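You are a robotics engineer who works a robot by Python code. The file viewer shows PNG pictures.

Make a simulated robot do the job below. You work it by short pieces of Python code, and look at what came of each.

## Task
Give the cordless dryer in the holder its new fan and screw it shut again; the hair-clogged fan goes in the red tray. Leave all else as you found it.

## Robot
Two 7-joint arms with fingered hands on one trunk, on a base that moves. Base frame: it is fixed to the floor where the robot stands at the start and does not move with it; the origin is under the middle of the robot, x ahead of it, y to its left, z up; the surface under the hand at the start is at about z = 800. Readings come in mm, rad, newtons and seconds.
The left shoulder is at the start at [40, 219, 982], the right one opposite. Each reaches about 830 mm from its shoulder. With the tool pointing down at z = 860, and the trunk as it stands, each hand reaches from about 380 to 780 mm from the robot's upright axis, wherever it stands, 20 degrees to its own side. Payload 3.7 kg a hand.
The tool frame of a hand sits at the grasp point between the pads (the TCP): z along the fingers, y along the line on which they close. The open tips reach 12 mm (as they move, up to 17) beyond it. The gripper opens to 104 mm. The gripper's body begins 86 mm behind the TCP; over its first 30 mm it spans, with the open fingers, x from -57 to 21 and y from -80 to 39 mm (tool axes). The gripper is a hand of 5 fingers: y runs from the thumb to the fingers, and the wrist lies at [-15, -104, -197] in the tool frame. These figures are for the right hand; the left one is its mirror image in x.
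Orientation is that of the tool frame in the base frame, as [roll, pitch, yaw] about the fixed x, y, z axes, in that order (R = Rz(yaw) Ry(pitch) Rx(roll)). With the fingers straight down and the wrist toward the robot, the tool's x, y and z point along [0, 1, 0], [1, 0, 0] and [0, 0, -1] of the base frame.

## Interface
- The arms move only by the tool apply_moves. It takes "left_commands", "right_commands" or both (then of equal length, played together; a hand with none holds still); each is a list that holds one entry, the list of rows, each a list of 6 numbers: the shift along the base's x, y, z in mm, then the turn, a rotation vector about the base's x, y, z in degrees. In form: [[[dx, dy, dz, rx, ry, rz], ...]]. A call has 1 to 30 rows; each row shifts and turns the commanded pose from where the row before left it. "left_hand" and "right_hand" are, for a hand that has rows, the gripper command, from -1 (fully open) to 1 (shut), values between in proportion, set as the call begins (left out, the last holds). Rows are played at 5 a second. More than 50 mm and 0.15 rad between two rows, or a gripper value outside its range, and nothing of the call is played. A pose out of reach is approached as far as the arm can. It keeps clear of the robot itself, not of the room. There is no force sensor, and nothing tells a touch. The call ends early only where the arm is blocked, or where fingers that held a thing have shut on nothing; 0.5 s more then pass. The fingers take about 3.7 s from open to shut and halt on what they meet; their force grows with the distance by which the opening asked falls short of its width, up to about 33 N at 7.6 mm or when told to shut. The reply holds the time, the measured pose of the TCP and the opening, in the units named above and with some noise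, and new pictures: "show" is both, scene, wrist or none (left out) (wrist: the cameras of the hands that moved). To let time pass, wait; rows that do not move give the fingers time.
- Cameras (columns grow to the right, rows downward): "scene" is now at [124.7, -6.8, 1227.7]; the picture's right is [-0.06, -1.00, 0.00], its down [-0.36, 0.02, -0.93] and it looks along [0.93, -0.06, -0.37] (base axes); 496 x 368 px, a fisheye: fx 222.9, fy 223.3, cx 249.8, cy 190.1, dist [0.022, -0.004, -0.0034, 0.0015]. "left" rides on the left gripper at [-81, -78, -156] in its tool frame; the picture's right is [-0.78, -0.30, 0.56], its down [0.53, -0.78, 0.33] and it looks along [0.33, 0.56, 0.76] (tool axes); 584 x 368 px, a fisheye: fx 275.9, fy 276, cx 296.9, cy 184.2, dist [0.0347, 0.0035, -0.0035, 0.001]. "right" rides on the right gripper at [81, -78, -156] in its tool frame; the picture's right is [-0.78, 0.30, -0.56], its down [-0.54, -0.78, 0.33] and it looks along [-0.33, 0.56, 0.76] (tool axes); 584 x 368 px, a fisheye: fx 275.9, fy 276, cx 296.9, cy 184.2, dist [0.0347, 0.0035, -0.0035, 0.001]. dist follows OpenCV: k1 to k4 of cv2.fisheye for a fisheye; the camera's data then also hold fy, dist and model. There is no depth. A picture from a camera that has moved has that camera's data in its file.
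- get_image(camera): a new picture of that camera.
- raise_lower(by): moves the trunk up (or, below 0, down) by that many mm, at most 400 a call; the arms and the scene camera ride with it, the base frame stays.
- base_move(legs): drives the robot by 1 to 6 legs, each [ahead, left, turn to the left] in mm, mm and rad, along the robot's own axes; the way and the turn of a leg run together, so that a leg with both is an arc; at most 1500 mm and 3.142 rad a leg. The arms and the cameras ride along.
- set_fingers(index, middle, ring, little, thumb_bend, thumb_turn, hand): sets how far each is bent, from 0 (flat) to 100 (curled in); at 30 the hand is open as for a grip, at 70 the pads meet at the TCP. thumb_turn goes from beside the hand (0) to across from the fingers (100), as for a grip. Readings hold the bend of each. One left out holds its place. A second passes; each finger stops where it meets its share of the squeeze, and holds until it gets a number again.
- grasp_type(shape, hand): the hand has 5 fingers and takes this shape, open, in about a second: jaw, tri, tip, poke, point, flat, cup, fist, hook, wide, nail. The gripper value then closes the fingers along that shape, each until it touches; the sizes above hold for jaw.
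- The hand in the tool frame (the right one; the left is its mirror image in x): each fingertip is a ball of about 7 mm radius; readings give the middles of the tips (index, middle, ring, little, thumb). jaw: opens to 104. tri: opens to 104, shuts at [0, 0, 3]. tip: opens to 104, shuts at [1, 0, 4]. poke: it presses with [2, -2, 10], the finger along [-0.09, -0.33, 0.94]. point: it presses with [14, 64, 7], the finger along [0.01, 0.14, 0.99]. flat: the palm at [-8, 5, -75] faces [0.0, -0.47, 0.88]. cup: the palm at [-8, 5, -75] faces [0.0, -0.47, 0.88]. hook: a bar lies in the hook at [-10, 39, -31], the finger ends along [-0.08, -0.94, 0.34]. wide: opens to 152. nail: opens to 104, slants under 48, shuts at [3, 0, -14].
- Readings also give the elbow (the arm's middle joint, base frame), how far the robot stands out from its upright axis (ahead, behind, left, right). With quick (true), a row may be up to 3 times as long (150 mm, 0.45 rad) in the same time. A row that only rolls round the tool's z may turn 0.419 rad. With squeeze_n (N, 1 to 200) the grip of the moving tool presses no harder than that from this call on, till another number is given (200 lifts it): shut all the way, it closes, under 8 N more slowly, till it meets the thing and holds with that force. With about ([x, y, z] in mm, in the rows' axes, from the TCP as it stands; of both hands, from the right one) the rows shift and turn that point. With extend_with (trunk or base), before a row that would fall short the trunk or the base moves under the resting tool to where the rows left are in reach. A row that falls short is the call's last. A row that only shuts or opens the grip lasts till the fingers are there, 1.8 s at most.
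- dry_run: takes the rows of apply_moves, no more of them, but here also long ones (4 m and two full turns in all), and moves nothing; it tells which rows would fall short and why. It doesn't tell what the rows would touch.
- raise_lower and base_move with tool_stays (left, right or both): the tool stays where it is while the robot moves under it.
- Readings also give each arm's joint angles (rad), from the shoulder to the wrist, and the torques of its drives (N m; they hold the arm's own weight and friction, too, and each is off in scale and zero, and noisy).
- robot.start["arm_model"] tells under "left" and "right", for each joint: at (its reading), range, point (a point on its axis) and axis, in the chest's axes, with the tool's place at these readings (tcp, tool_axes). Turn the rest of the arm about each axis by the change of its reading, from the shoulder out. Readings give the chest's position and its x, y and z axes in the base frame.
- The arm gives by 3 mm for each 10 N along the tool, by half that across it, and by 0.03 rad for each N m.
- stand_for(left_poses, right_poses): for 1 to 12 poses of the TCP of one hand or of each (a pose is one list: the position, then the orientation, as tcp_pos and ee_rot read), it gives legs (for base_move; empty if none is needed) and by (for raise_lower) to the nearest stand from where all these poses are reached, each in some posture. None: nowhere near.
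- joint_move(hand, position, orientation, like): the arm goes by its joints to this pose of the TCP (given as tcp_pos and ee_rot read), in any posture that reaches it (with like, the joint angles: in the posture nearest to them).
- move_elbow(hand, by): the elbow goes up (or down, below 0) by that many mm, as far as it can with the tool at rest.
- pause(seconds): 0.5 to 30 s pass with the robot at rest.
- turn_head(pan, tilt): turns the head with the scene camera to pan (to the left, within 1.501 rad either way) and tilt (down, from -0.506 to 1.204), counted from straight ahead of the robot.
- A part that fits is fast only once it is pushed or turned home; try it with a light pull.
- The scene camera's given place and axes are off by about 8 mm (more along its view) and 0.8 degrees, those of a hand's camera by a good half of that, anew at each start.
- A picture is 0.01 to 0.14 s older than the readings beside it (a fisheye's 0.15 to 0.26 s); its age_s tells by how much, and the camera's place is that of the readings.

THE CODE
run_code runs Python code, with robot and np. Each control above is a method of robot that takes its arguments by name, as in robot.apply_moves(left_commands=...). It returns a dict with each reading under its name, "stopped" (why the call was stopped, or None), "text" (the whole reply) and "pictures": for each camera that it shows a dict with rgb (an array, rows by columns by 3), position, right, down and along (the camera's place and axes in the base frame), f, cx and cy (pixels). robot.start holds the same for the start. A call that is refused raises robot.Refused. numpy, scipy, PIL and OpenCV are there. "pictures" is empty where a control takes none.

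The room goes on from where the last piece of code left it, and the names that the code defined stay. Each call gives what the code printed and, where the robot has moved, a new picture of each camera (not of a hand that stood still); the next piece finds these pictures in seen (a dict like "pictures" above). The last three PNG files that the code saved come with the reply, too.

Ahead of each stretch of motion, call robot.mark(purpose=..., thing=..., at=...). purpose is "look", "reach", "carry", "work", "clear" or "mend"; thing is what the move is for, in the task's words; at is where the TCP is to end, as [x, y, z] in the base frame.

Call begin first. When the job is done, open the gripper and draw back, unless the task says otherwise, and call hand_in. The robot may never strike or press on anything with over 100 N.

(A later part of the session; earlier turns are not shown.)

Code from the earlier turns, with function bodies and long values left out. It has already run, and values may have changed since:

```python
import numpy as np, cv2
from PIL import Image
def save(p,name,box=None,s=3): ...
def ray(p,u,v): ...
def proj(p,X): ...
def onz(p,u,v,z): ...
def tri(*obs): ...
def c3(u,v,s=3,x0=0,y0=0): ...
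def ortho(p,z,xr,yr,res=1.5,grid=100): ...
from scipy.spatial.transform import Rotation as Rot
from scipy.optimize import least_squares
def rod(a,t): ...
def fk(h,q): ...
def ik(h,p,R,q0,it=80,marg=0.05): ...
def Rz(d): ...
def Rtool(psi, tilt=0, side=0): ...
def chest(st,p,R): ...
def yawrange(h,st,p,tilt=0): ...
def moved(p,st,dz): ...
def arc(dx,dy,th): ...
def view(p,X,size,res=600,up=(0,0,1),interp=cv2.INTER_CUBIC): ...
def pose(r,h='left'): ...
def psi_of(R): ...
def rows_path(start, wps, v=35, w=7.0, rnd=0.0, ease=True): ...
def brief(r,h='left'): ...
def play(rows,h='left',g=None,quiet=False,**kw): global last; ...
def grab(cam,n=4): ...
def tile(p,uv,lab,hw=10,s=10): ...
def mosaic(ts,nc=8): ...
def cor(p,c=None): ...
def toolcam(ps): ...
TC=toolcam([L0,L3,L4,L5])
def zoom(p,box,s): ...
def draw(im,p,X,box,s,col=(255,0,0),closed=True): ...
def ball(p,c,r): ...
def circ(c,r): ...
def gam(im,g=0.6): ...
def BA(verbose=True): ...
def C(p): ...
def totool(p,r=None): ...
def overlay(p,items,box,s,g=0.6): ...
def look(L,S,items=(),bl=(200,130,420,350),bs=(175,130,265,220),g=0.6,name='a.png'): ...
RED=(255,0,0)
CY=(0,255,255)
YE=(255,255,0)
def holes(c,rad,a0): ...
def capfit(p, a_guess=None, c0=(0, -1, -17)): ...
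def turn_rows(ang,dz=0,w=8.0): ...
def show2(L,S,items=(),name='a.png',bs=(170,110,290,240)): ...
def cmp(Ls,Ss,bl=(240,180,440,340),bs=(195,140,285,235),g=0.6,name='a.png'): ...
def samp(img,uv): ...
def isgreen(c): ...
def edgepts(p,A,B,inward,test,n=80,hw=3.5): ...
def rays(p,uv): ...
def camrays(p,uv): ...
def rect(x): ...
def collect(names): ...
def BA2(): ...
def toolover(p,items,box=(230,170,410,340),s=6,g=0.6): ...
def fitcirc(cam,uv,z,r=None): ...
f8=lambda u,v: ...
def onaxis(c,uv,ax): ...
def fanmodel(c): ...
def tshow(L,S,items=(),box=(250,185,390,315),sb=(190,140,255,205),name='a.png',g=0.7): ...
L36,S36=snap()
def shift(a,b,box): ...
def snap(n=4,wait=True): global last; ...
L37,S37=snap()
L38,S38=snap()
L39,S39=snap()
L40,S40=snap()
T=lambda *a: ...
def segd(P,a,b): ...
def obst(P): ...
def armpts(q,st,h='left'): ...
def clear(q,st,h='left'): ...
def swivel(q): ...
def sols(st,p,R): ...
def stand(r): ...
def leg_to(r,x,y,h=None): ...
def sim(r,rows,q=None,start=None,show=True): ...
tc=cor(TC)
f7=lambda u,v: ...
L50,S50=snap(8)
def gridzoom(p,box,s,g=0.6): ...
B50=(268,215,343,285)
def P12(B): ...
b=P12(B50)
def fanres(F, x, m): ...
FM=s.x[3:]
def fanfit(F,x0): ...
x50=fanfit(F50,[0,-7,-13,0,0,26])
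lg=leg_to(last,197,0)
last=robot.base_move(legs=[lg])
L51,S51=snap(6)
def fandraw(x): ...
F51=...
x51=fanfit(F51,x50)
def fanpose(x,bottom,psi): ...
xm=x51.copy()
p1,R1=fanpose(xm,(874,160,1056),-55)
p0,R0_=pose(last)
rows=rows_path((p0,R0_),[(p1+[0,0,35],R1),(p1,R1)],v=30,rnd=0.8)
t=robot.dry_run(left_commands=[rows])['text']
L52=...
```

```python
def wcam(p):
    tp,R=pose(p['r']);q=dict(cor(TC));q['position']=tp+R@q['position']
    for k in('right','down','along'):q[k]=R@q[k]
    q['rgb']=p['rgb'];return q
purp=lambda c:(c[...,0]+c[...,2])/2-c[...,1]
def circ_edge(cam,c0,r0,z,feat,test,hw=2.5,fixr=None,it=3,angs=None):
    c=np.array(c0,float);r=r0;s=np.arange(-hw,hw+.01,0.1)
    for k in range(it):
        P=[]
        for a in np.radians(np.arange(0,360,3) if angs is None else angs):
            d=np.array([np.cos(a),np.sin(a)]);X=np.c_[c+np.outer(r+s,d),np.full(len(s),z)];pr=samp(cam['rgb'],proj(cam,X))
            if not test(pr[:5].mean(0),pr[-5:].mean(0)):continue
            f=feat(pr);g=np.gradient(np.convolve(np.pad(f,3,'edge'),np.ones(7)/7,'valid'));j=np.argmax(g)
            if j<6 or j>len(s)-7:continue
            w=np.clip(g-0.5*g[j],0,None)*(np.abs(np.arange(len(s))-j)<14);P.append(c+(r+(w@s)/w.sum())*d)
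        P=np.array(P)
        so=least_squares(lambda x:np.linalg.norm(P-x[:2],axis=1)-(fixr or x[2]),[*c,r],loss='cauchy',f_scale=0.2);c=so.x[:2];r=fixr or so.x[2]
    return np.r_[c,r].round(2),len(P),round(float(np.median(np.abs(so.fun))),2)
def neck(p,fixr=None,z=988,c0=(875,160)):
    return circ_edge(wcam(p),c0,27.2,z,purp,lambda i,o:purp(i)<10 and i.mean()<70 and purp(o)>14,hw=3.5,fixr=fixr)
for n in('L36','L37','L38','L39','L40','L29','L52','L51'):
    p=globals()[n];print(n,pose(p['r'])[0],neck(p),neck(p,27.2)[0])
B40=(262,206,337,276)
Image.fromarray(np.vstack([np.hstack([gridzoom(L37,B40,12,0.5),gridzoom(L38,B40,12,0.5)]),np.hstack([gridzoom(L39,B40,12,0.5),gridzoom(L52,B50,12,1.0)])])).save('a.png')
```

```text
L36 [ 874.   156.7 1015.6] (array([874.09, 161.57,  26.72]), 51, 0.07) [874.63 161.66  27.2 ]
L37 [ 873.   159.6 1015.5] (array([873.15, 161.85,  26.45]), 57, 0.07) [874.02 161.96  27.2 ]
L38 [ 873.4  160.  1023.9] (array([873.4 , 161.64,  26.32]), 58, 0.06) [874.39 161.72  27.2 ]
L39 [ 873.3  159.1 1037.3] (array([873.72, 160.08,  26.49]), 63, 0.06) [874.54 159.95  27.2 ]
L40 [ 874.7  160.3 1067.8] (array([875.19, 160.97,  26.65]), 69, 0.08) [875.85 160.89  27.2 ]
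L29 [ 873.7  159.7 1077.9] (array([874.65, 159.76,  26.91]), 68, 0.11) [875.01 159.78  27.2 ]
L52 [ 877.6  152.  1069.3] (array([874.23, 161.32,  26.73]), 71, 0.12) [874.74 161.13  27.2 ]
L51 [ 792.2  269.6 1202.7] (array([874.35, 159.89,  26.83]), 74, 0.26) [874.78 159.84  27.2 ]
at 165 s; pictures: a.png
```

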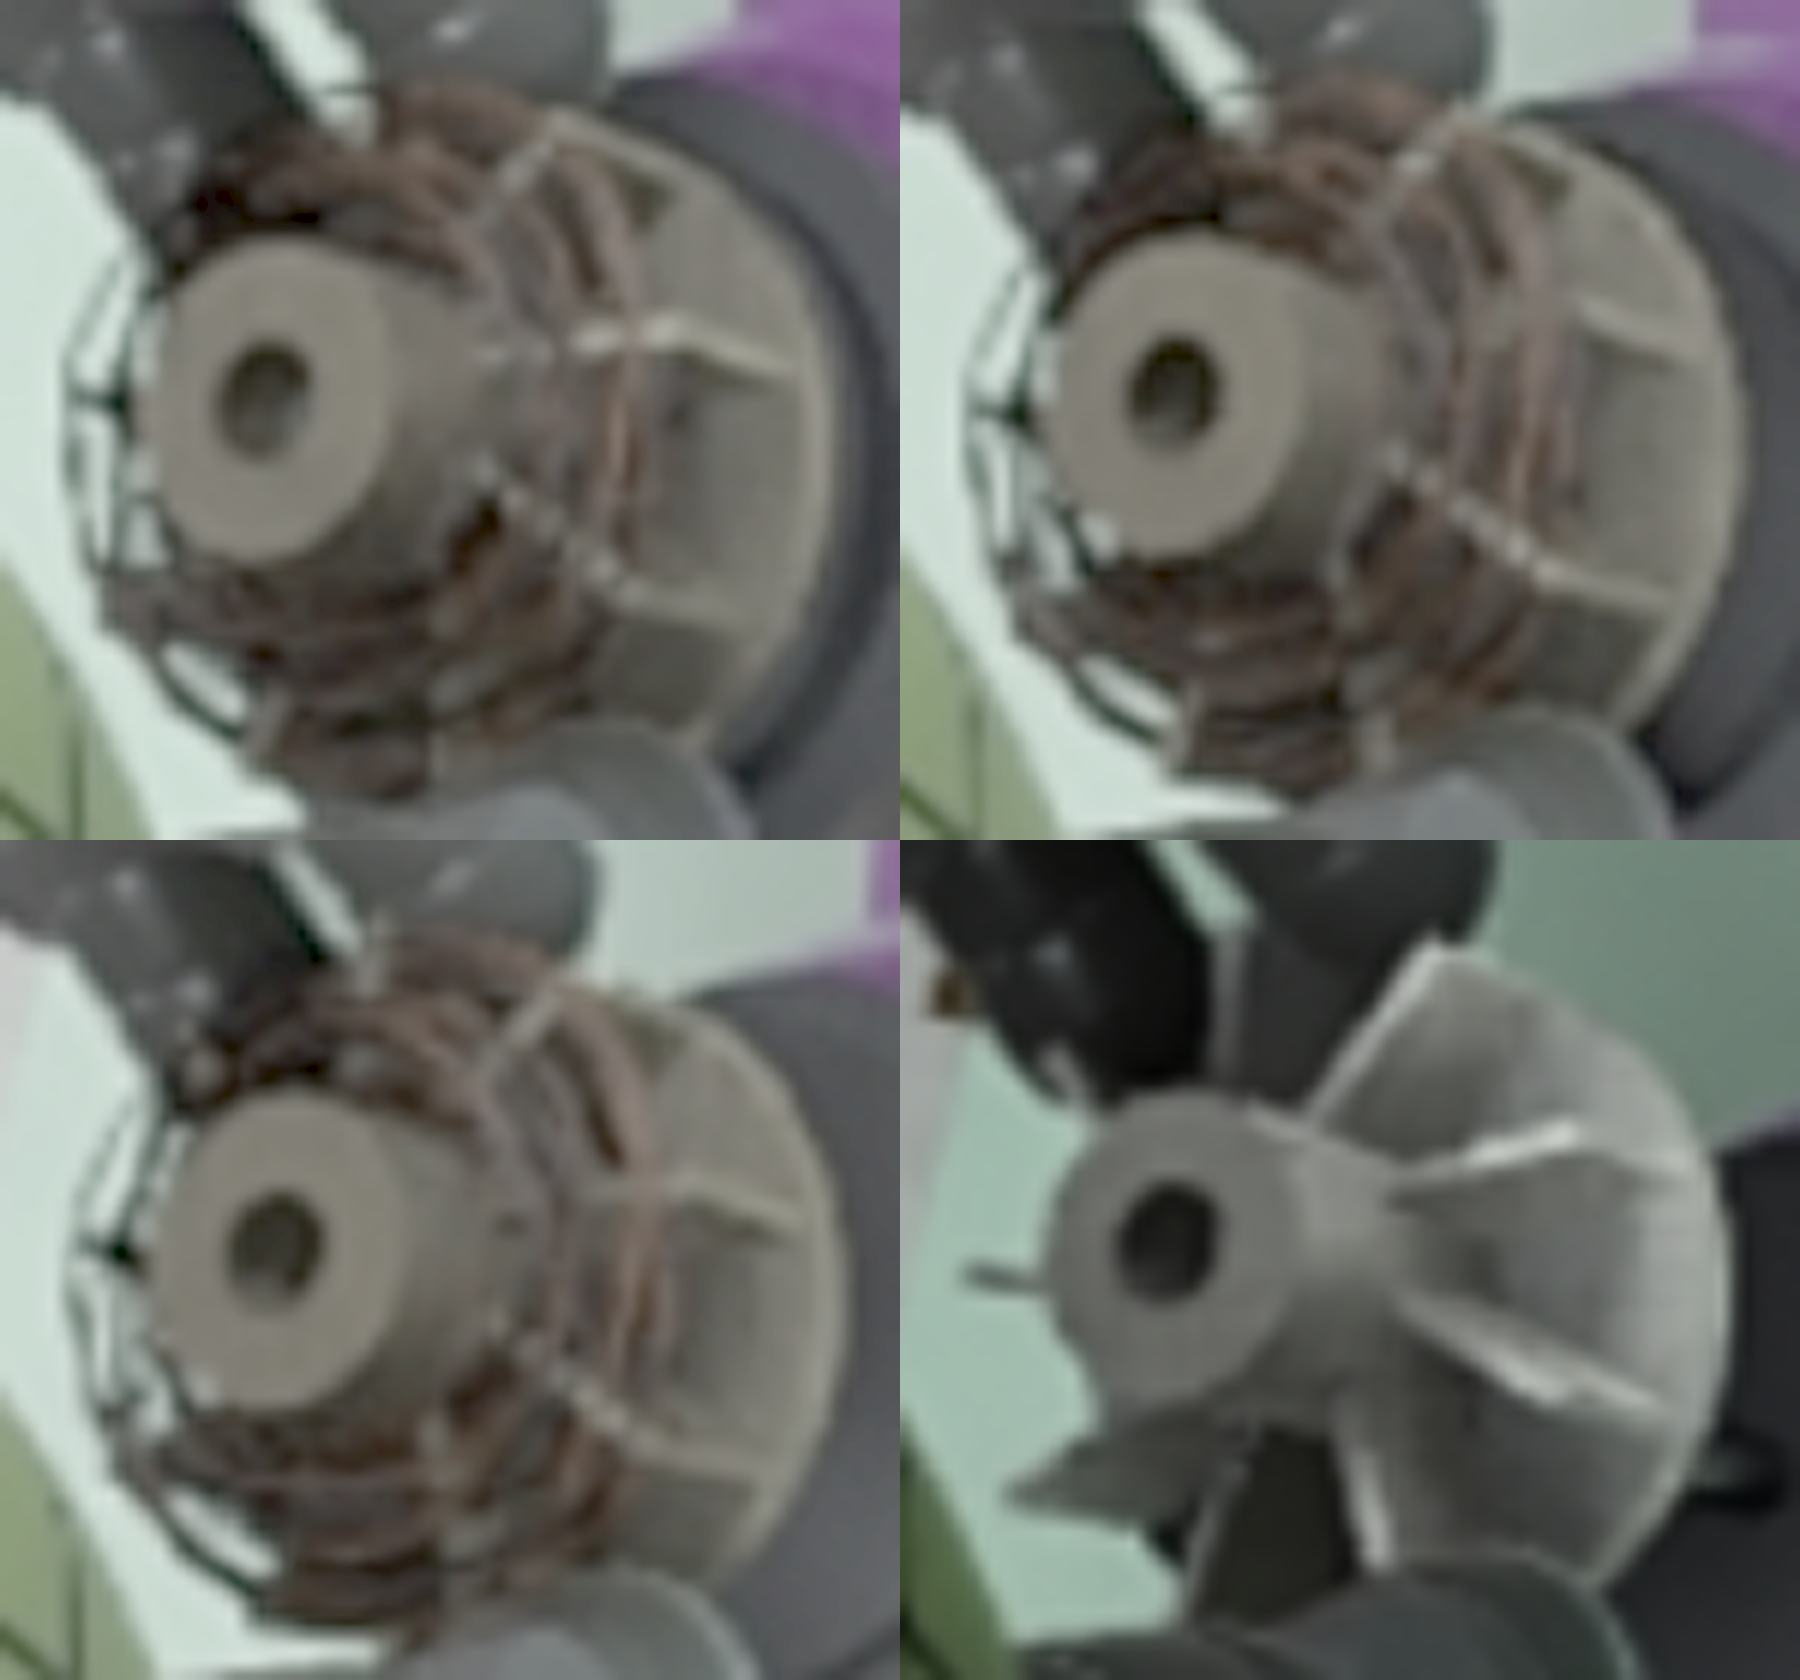

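```python
o=P12(B40)
def mkF(f,h,t,bb,rb):return dict(h=f(*h),t={k:f(*v) for k,v in t.items()},b={k:f(*v) for k,v in bb.items()},rt=[],rb=[f(*u) for u in rb])
FF=dict(L37=mkF(o,(265,400),{1:(556,118),2:(682,322),3:(625,600),5:(245,760),6:(105,610),7:(65,398)},{2:(795,365),3:(745,615)},[(700,170),(780,245),(832,430),(800,610),(740,705)]),
L38=mkF(o,(274,396),{1:(556,108),2:(686,305),3:(640,580),4:(480,745),5:(272,765),6:(115,618),7:(70,410)},{2:(805,350),3:(765,600)},[(720,160),(800,255),(847,430),(810,600),(745,700)]),
L39=mkF(o,(277,412),{0:(382,75),1:(572,138),2:(692,338),3:(640,608),6:(112,605),7:(75,405)},{2:(805,385),3:(760,630)},[(730,188),(805,285),(848,450),(815,620),(750,720)]),
L52=mkF(b,(268,400),{0:(327,85),1:(535,100),2:(680,290),3:(655,562),6:(103,658),7:(60,432),8:(143,205)},{2:(785,340),3:(770,575)},[(700,180),(790,285),(832,450),(805,595),(735,712)]))
def fanworld(x,p):
    tp,R=pose(p['r']);Rr=Rot.from_rotvec(np.radians([x[3],x[4],0])).as_matrix();return tp+R@x[:3],tp+R@(x[:3]+Rr@[0,0,FM[5]])
XF={}
for n,F in FF.items():
    p=globals()[n];XF[n]=fanfit(F,[0,-3,-13,0,0,-16]);t_,b_=fanworld(XF[n],p);nk=neck(p,26.6)[0]
    print(n,'top',t_.round(2),'bottom',b_.round(2),'bottom-neck',(b_[:2]-nk[:2]).round(2),'top-neck',(t_[:2]-nk[:2]).round(2))
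Image.fromarray(np.hstack([gam(ortho(wcam(p),1003,(835,915),(120,200),0.12,10),0.5) for p in(L40,L52,L51)])).save('a.png')
```

```text
[  1.076  -1.205 -15.019  -0.35   -0.763 -22.508] [0.46  0.409 0.845 0.974 0.729 0.525] 0.592494311371684 bottom [ 0.766 -1.063  8.241]
L37 top [ 873.27  161.2  1030.52] bottom [ 872.97  160.92 1007.26] bottom-neck [-0.37 -0.96] top-neck [-0.07 -0.68]
[  0.58   -1.157 -14.798  -0.745  -1.181 -20.148] [0.485 0.424 0.892 1.019 0.796 0.56 ] 0.644178969428176 bottom [ 0.101 -0.854  8.458]
L38 top [ 873.3   161.26 1038.7 ] bottom [ 872.94  160.77 1015.45] bottom-neck [-0.8 -0.9] top-neck [-0.44 -0.41]
[  0.438  -2.278 -15.335  -0.408  -0.591 -23.188] [0.482 0.426 0.9   0.959 0.778 0.543] 0.6186720686544273 bottom [ 0.198 -2.112  7.926]
L39 top [ 872.44  161.19 1052.64] bottom [ 872.2   160.95 1029.38] bottom-neck [-1.66  0.87] top-neck [-1.42  1.11]
[ -0.16   -7.882 -13.189   1.669   1.515 -14.687] [0.237 0.192 0.446 0.446 0.38  0.252] 0.3150618188555922 bottom [ 0.455 -8.56  10.056]
L52 top [ 873.12  159.1  1082.17] bottom [ 872.94  158.71 1058.91] bottom-neck [-1.13 -2.63] top-neck [-0.95 -2.24]
at 165 s; pictures: none, as the robot has not moved
```

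```python
play([[0.2,0.8,-5,0,0,0],[0.3,1.1,-9,0,0,0],[0,0,-8,0,0,0],[0,0,-5,0,0,0]],quiet=True)
L53,S53=snap(6);brief(last)
def fantrack(p,ref=None,x=None):
    ref=L52 if ref is None else ref;x=(XF['L52'] if x is None else x).copy()
    s1,c1=shift(ref,p,(279,236,302,262));s2,c2=shift(ref,p,(312,232,338,268))
    u=proj(tc,x[:3])[0];x[:3]=onz(tc,*(u+s1),x[2]);print('hub shift',s1,c1,'rim shift',s2,c2)
    t_,b_=fanworld(x,p);nk=neck(p,26.6);print('neck',nk,'bottom',b_.round(2),'bottom-neck',(b_[:2]-nk[0][:2]).round(2));return x
fantrack(L53)
cmp([L39,L53],[S39,S53],g=0.55)
```

```text
t 166.4 stop None p [ 878.3  154.7 1040.6] psi -55.0 z [-0.012 -0.056 -0.998] w 23.8 
  q [1.585, 1.031, -1.473, 1.183, 1.899, -1.084, -0.527] tq [15.64, -1.81, 6.15, -0.2, 0.42, 0.69, -0.26] el [567.3, 380.0, 1205.9] chest [196.9, -0.2, 1201.1]
hub shift [-0.02   0.058] 0.997 rim shift [-0.439  0.297] 0.879
neck (array([874.23, 161.67,  26.6 ]), 63, 0.07) bottom [ 873.65  161.44 1030.21] bottom-neck [-0.58 -0.23]
at 166 s; pictures: scene, left, a.png
```

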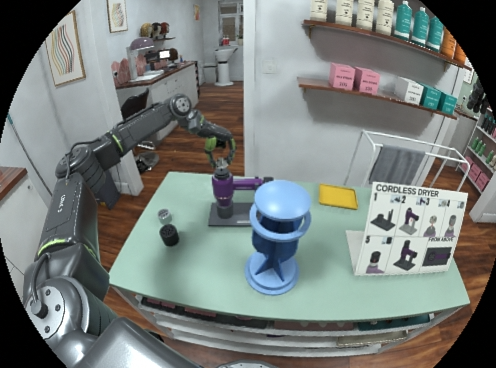

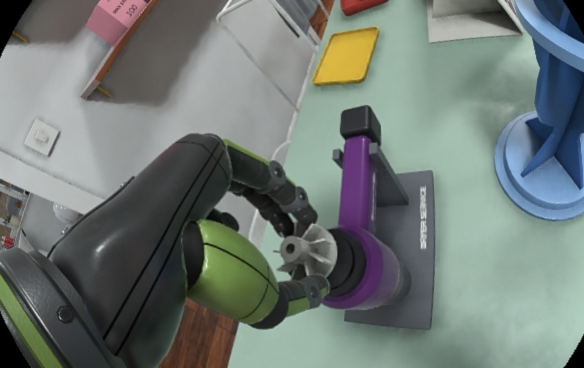

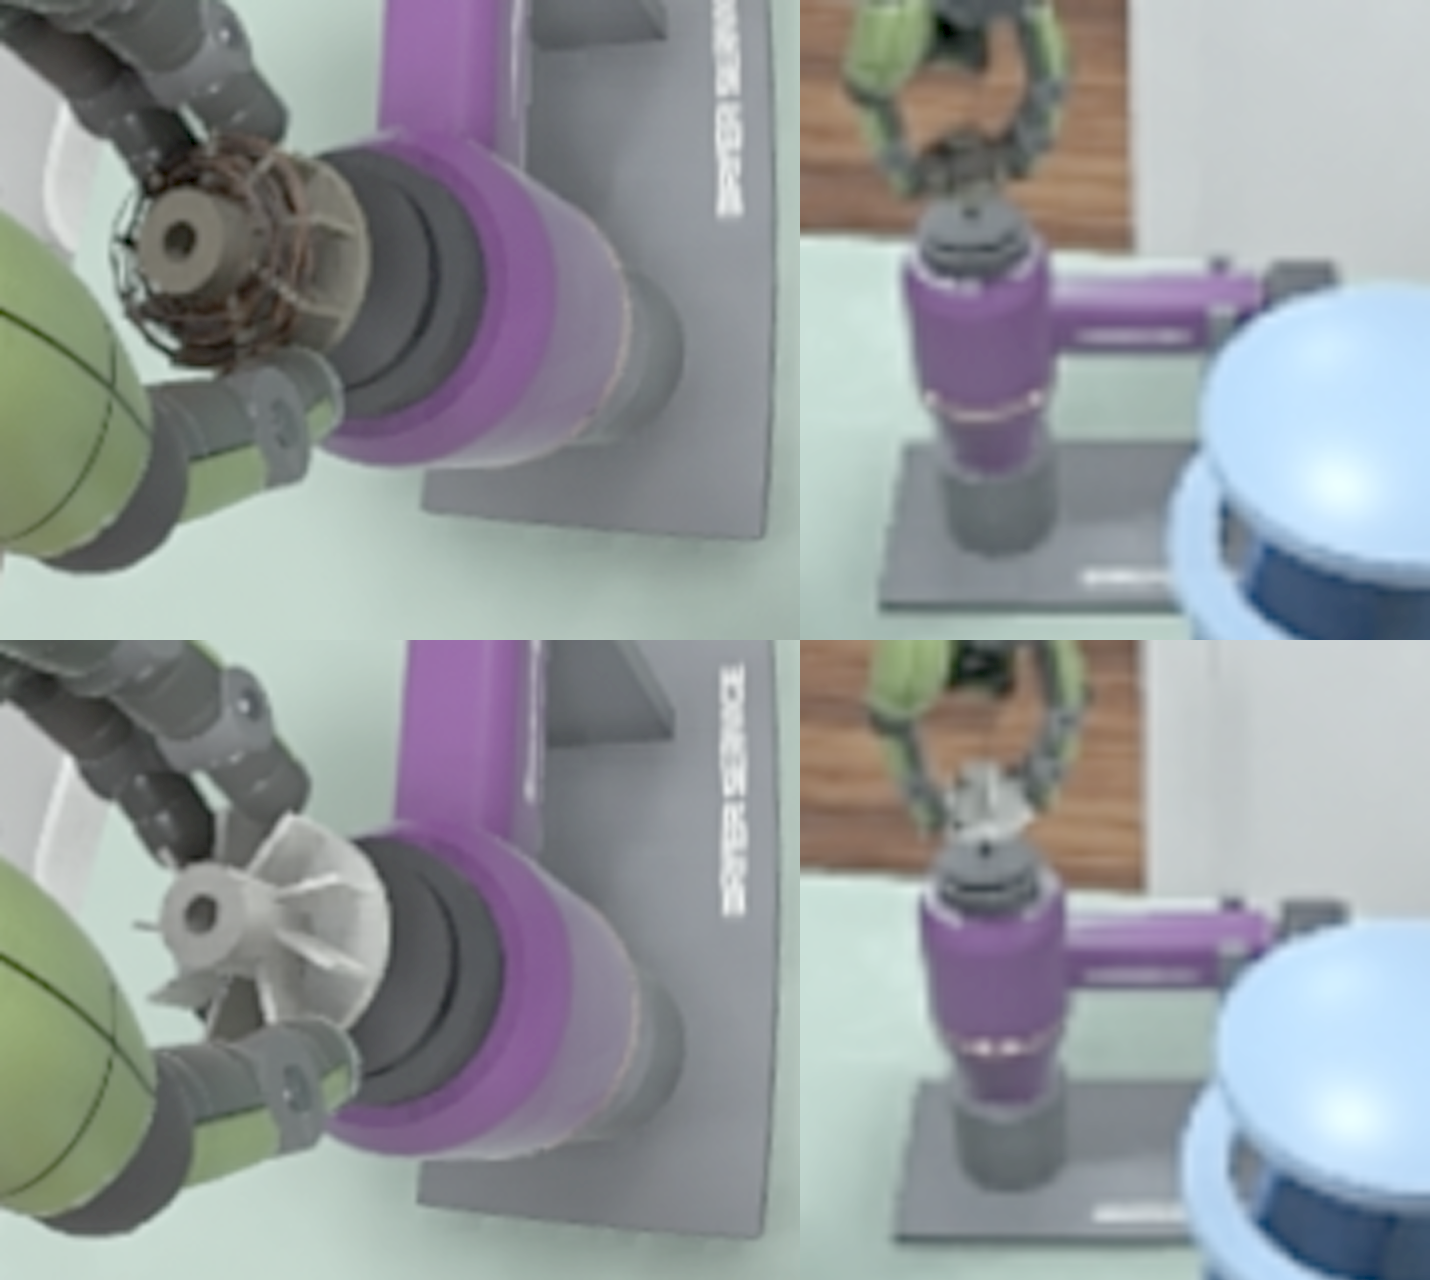

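```python
robot.mark(purpose="work",thing="push the new fan onto the shaft",at=[878,154,1017])
play([[0,-0.05,-1.6,0,0,0]]*5,quiet=True)
L54,S54=snap(6);brief(last);print(last['left_fingertips'])
fantrack(L54)
cmp([L53,L54],[S53,S54],g=0.55)
```

```text
t 168.1 stop None p [ 878.2  154.  1034.2] psi -55.1 z [-0.013 -0.053 -0.998] w 23.8 
  q [1.569, 1.031, -1.473, 1.185, 1.897, -1.07, -0.532] tq [16.41, -3.07, 6.44, -0.2, 0.53, 0.95, -0.24] el [564.3, 378.3, 1202.2] chest [196.8, 0.2, 1201.1]
[[-9.7, 15.6, 5.8], [8.0, 16.3, 3.8], [24.9, -3.5, -66.3], [37.1, -4.4, -71.3], [0.2, -30.3, 3.1]]
hub shift [-0.044  0.222] 0.982 rim shift [-0.437  0.379] 0.865
neck (array([875.03, 161.15,  26.6 ]), 59, 0.06) bottom [ 873.54  160.87 1023.82] bottom-neck [-1.49 -0.28]
at 168 s; pictures: scene, left, a.png
```

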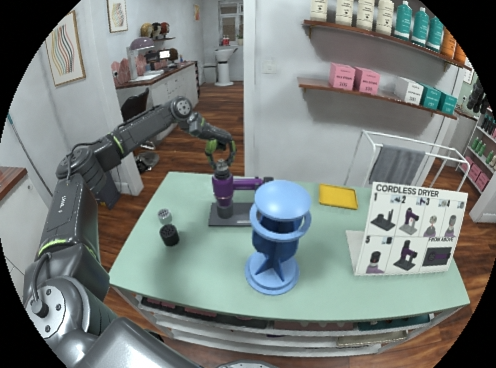

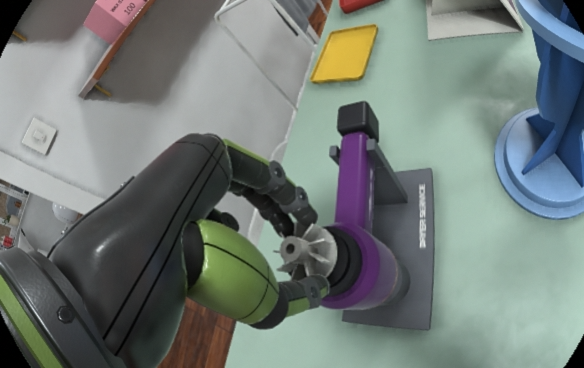

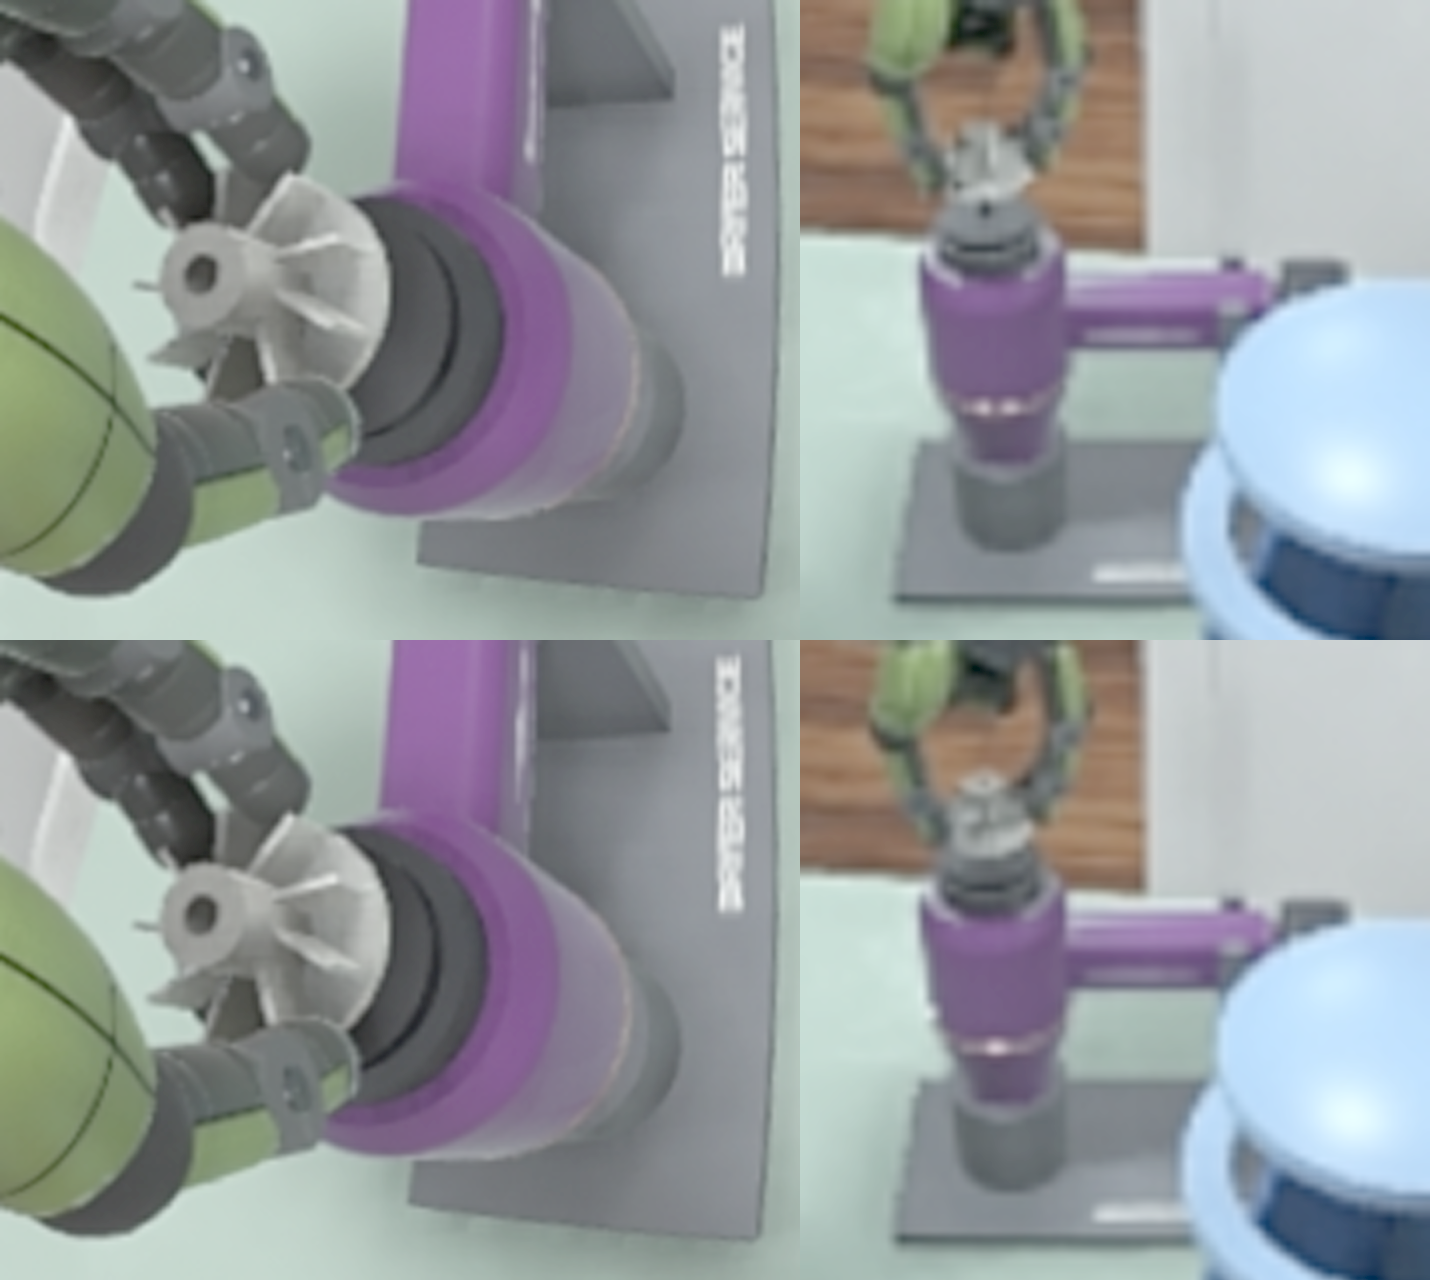

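```python
play([[0.05,0,-1.75,0,0,0]]*4,quiet=True)
L55,S55=snap(6);brief(last);print(last['left_fingertips'])
fantrack(L55)
cmp([L38,L55],[S38,S55],g=0.55)
```

```text
t 169.8 stop None p [ 878.2  153.6 1026.7] psi -55.0 z [-0.013 -0.054 -0.998] w 24.4 
  q [1.552, 1.03, -1.471, 1.183, 1.897, -1.056, -0.538] tq [15.55, -3.77, 6.42, -0.02, 0.56, 0.95, -0.28] el [563.5, 380.9, 1199.8] chest [196.6, 0.2, 1201.1]
[[-10.3, 14.6, 3.8], [8.0, 16.3, 3.8], [24.9, -3.5, -66.3], [37.1, -4.4, -71.3], [-0.2, -31.1, 2.8]]
hub shift [-0.38   0.894] 0.903 rim shift [-0.707  1.022] 0.878
neck (array([875.11, 160.92,  26.6 ]), 57, 0.05) bottom [ 873.66  160.9  1016.29] bottom-neck [-1.45 -0.02]
at 170 s; pictures: scene, left, a.png
```

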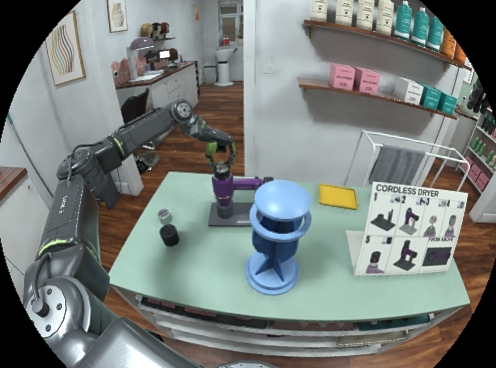

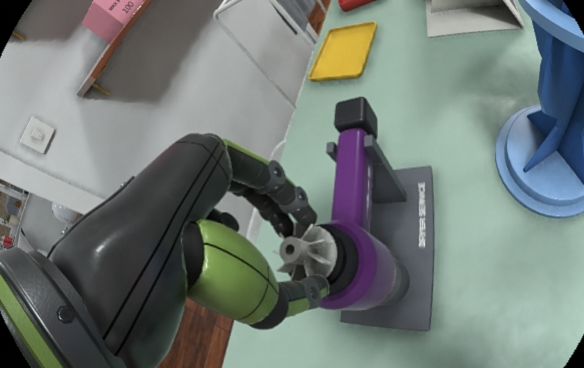

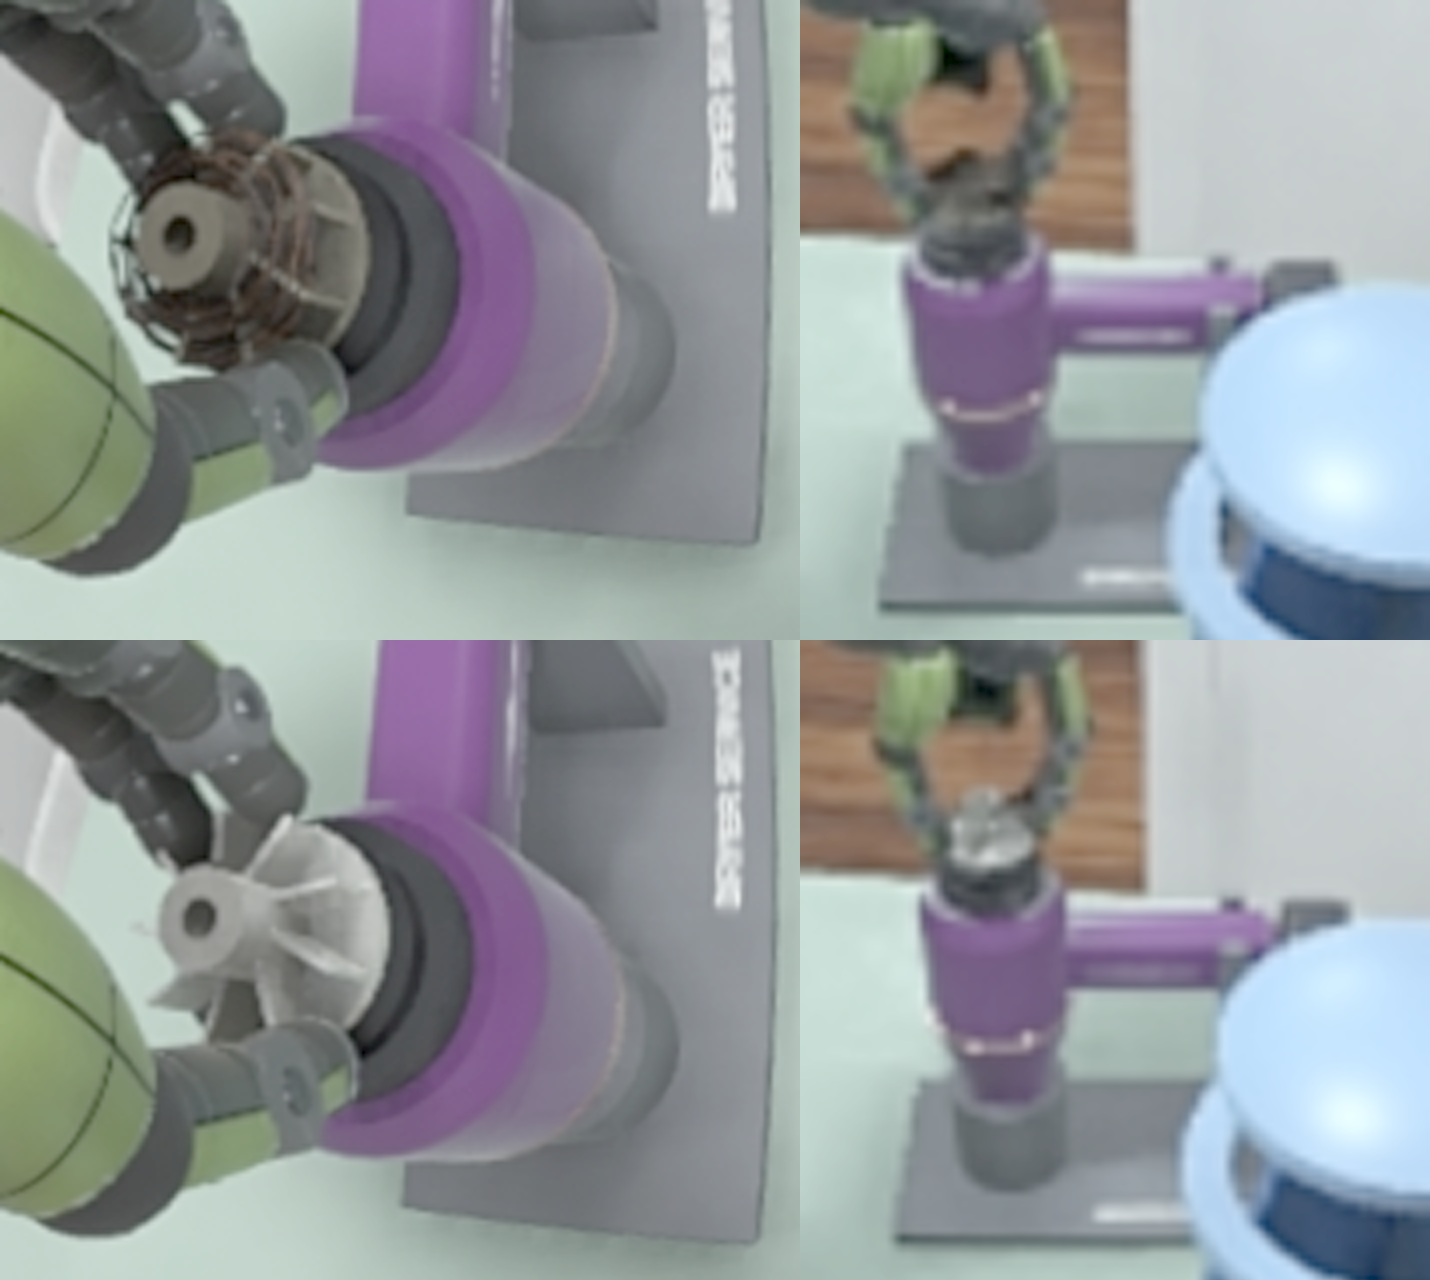

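```python
play([[0,0,-2.25,0,0,0]]*4+[[0,0,-1.5,0,0,0]]*2,quiet=True)
L56,S56=snap(6);brief(last);print(last['left_fingertips'])
fantrack(L56)
cmp([L37,L56],[S37,S56],g=0.55)
```

```text
t 171.8 stop None p [ 877.6  154.1 1018.4] psi -54.9 z [-0.011 -0.055 -0.998] w 24.7 
  q [1.564, 1.03, -1.52, 1.178, 1.925, -1.026, -0.553] tq [11.83, -3.75, 3.83, -0.79, 0.06, 0.56, -0.33] el [567.3, 379.3, 1204.0] chest [196.0, 1.2, 1202.5]
[[-10.3, 14.6, 3.8], [8.0, 16.3, 3.8], [24.9, -3.5, -66.3], [37.1, -4.4, -71.3], [0.8, -30.6, 3.2]]
hub shift [-0.807 -0.05 ] 0.978 rim shift [-1.205  0.424] 0.886
neck (array([874.01, 161.49,  26.6 ]), 54, 0.07) bottom [ 873.55  160.87 1008.  ] bottom-neck [-0.46 -0.62]
at 172 s; pictures: scene, left, a.png
```

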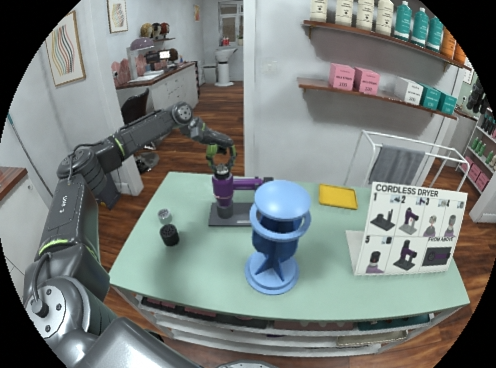

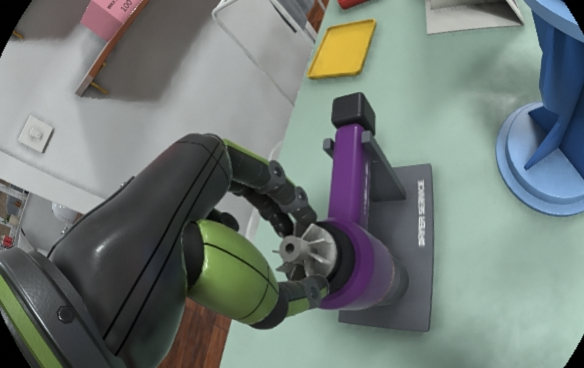

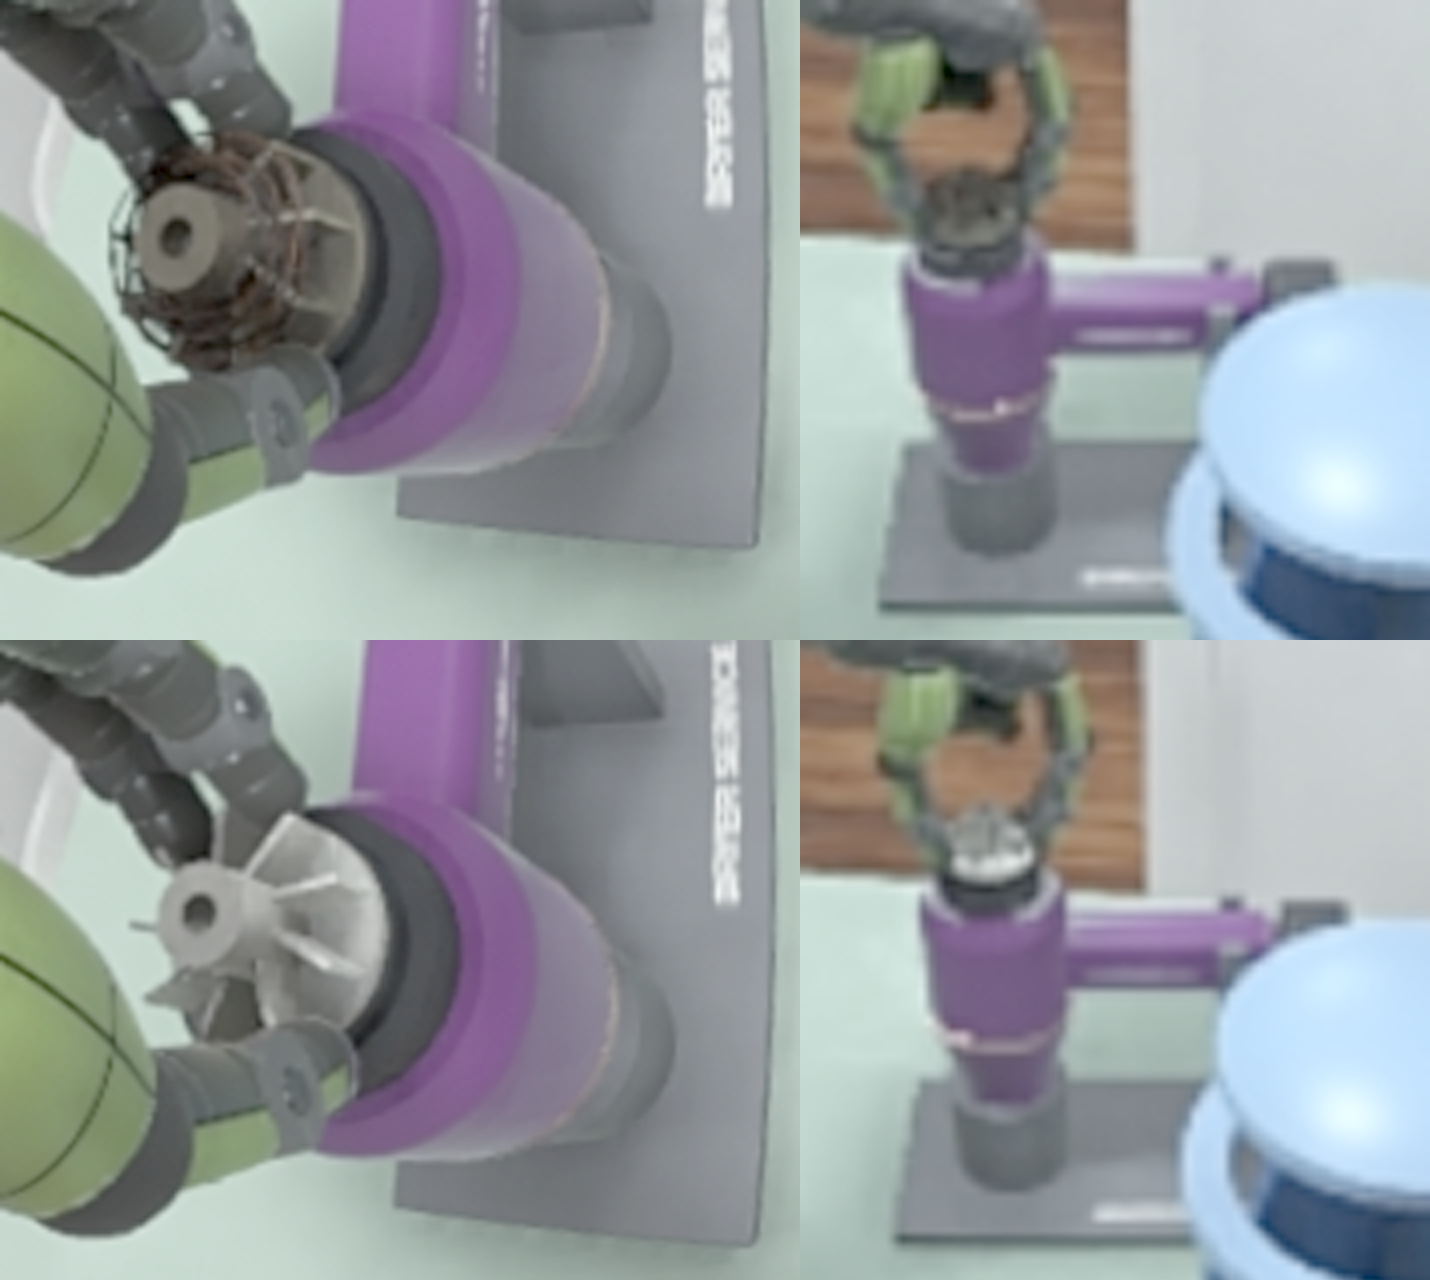

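```python
play([[0,0,-1.5,0,0,0]]*3,quiet=True)
L57,S57=snap(6);brief(last);print(last['left_fingertips'])
fantrack(L57)
cmp([L56,L57],[S56,S57],g=0.55)
```

```text
t 173.2 stop None p [ 878.6  153.1 1017.9] psi -54.9 z [-0.011 -0.055 -0.998] w 25.2 
  q [1.559, 1.025, -1.517, 1.171, 1.925, -1.025, -0.559] tq [7.7, -3.51, 1.92, -0.04, -0.07, 0.56, -0.38] el [564.2, 375.9, 1201.1] chest [195.1, -0.4, 1200.9]
[[-8.9, 15.0, 4.0], [8.0, 16.3, 3.8], [24.9, -3.5, -66.3], [37.1, -4.4, -71.3], [0.4, -31.3, 3.1]]
hub shift [-1.335 -0.169] 0.894 rim shift [-1.547  0.472] 0.86
neck (array([875.03, 160.75,  26.6 ]), 54, 0.06) bottom [ 874.97  159.87 1007.5 ] bottom-neck [-0.06 -0.88]
at 173 s; pictures: scene, a.png
```

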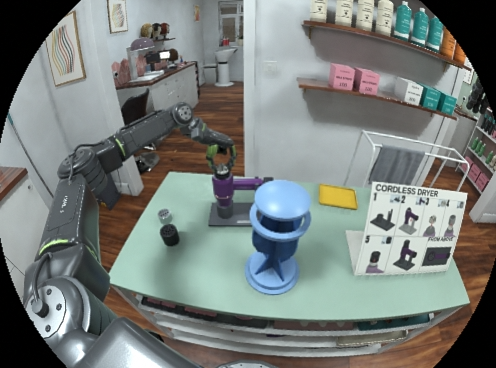

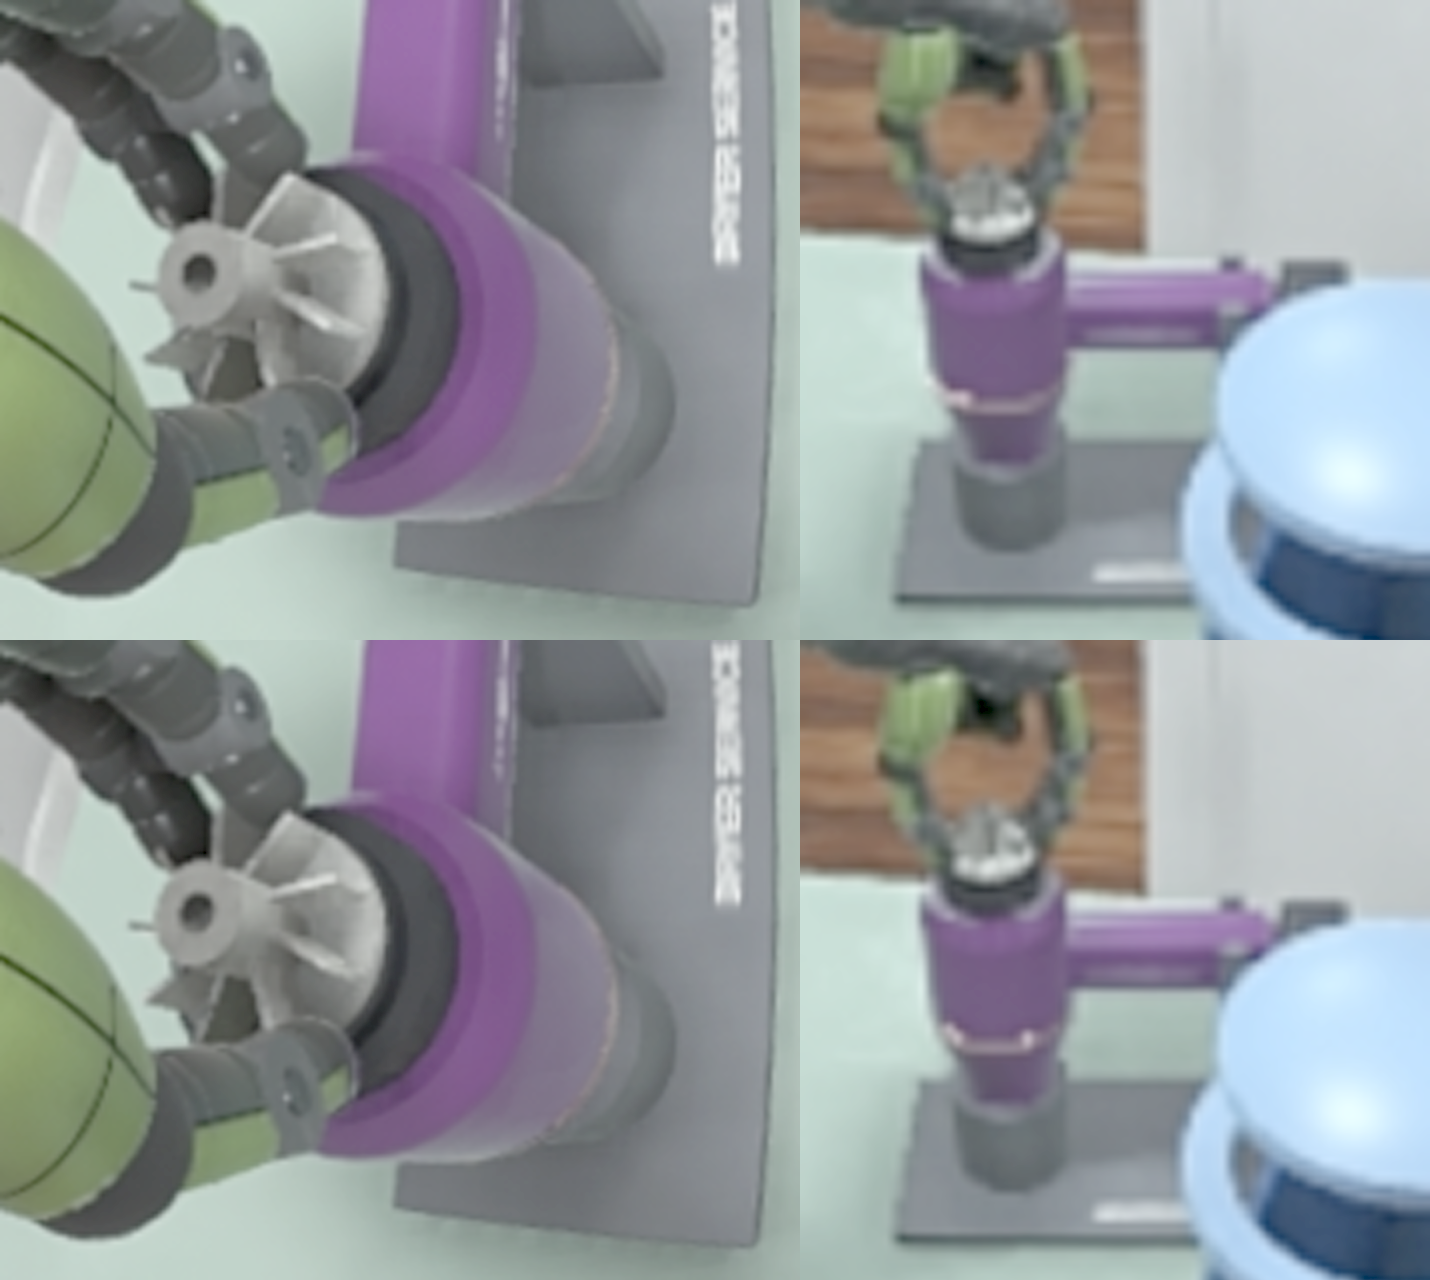

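```python
ims=[]
for p in(L36,L37,L56,L57):
    nk=neck(p,26.6)[0];cam=wcam(p)
    im=gam(view(cam,(nk[0],nk[1],1008),75,750),0.55)
    ims.append(im)
    for y in range(0,750,50):cv2.line(im,(365,y),(385,y),RED,1)
Image.fromarray(np.hstack([i[:,130:620] for i in ims])).save('a.png')
```

```text
at 173 s; pictures: a.png
```

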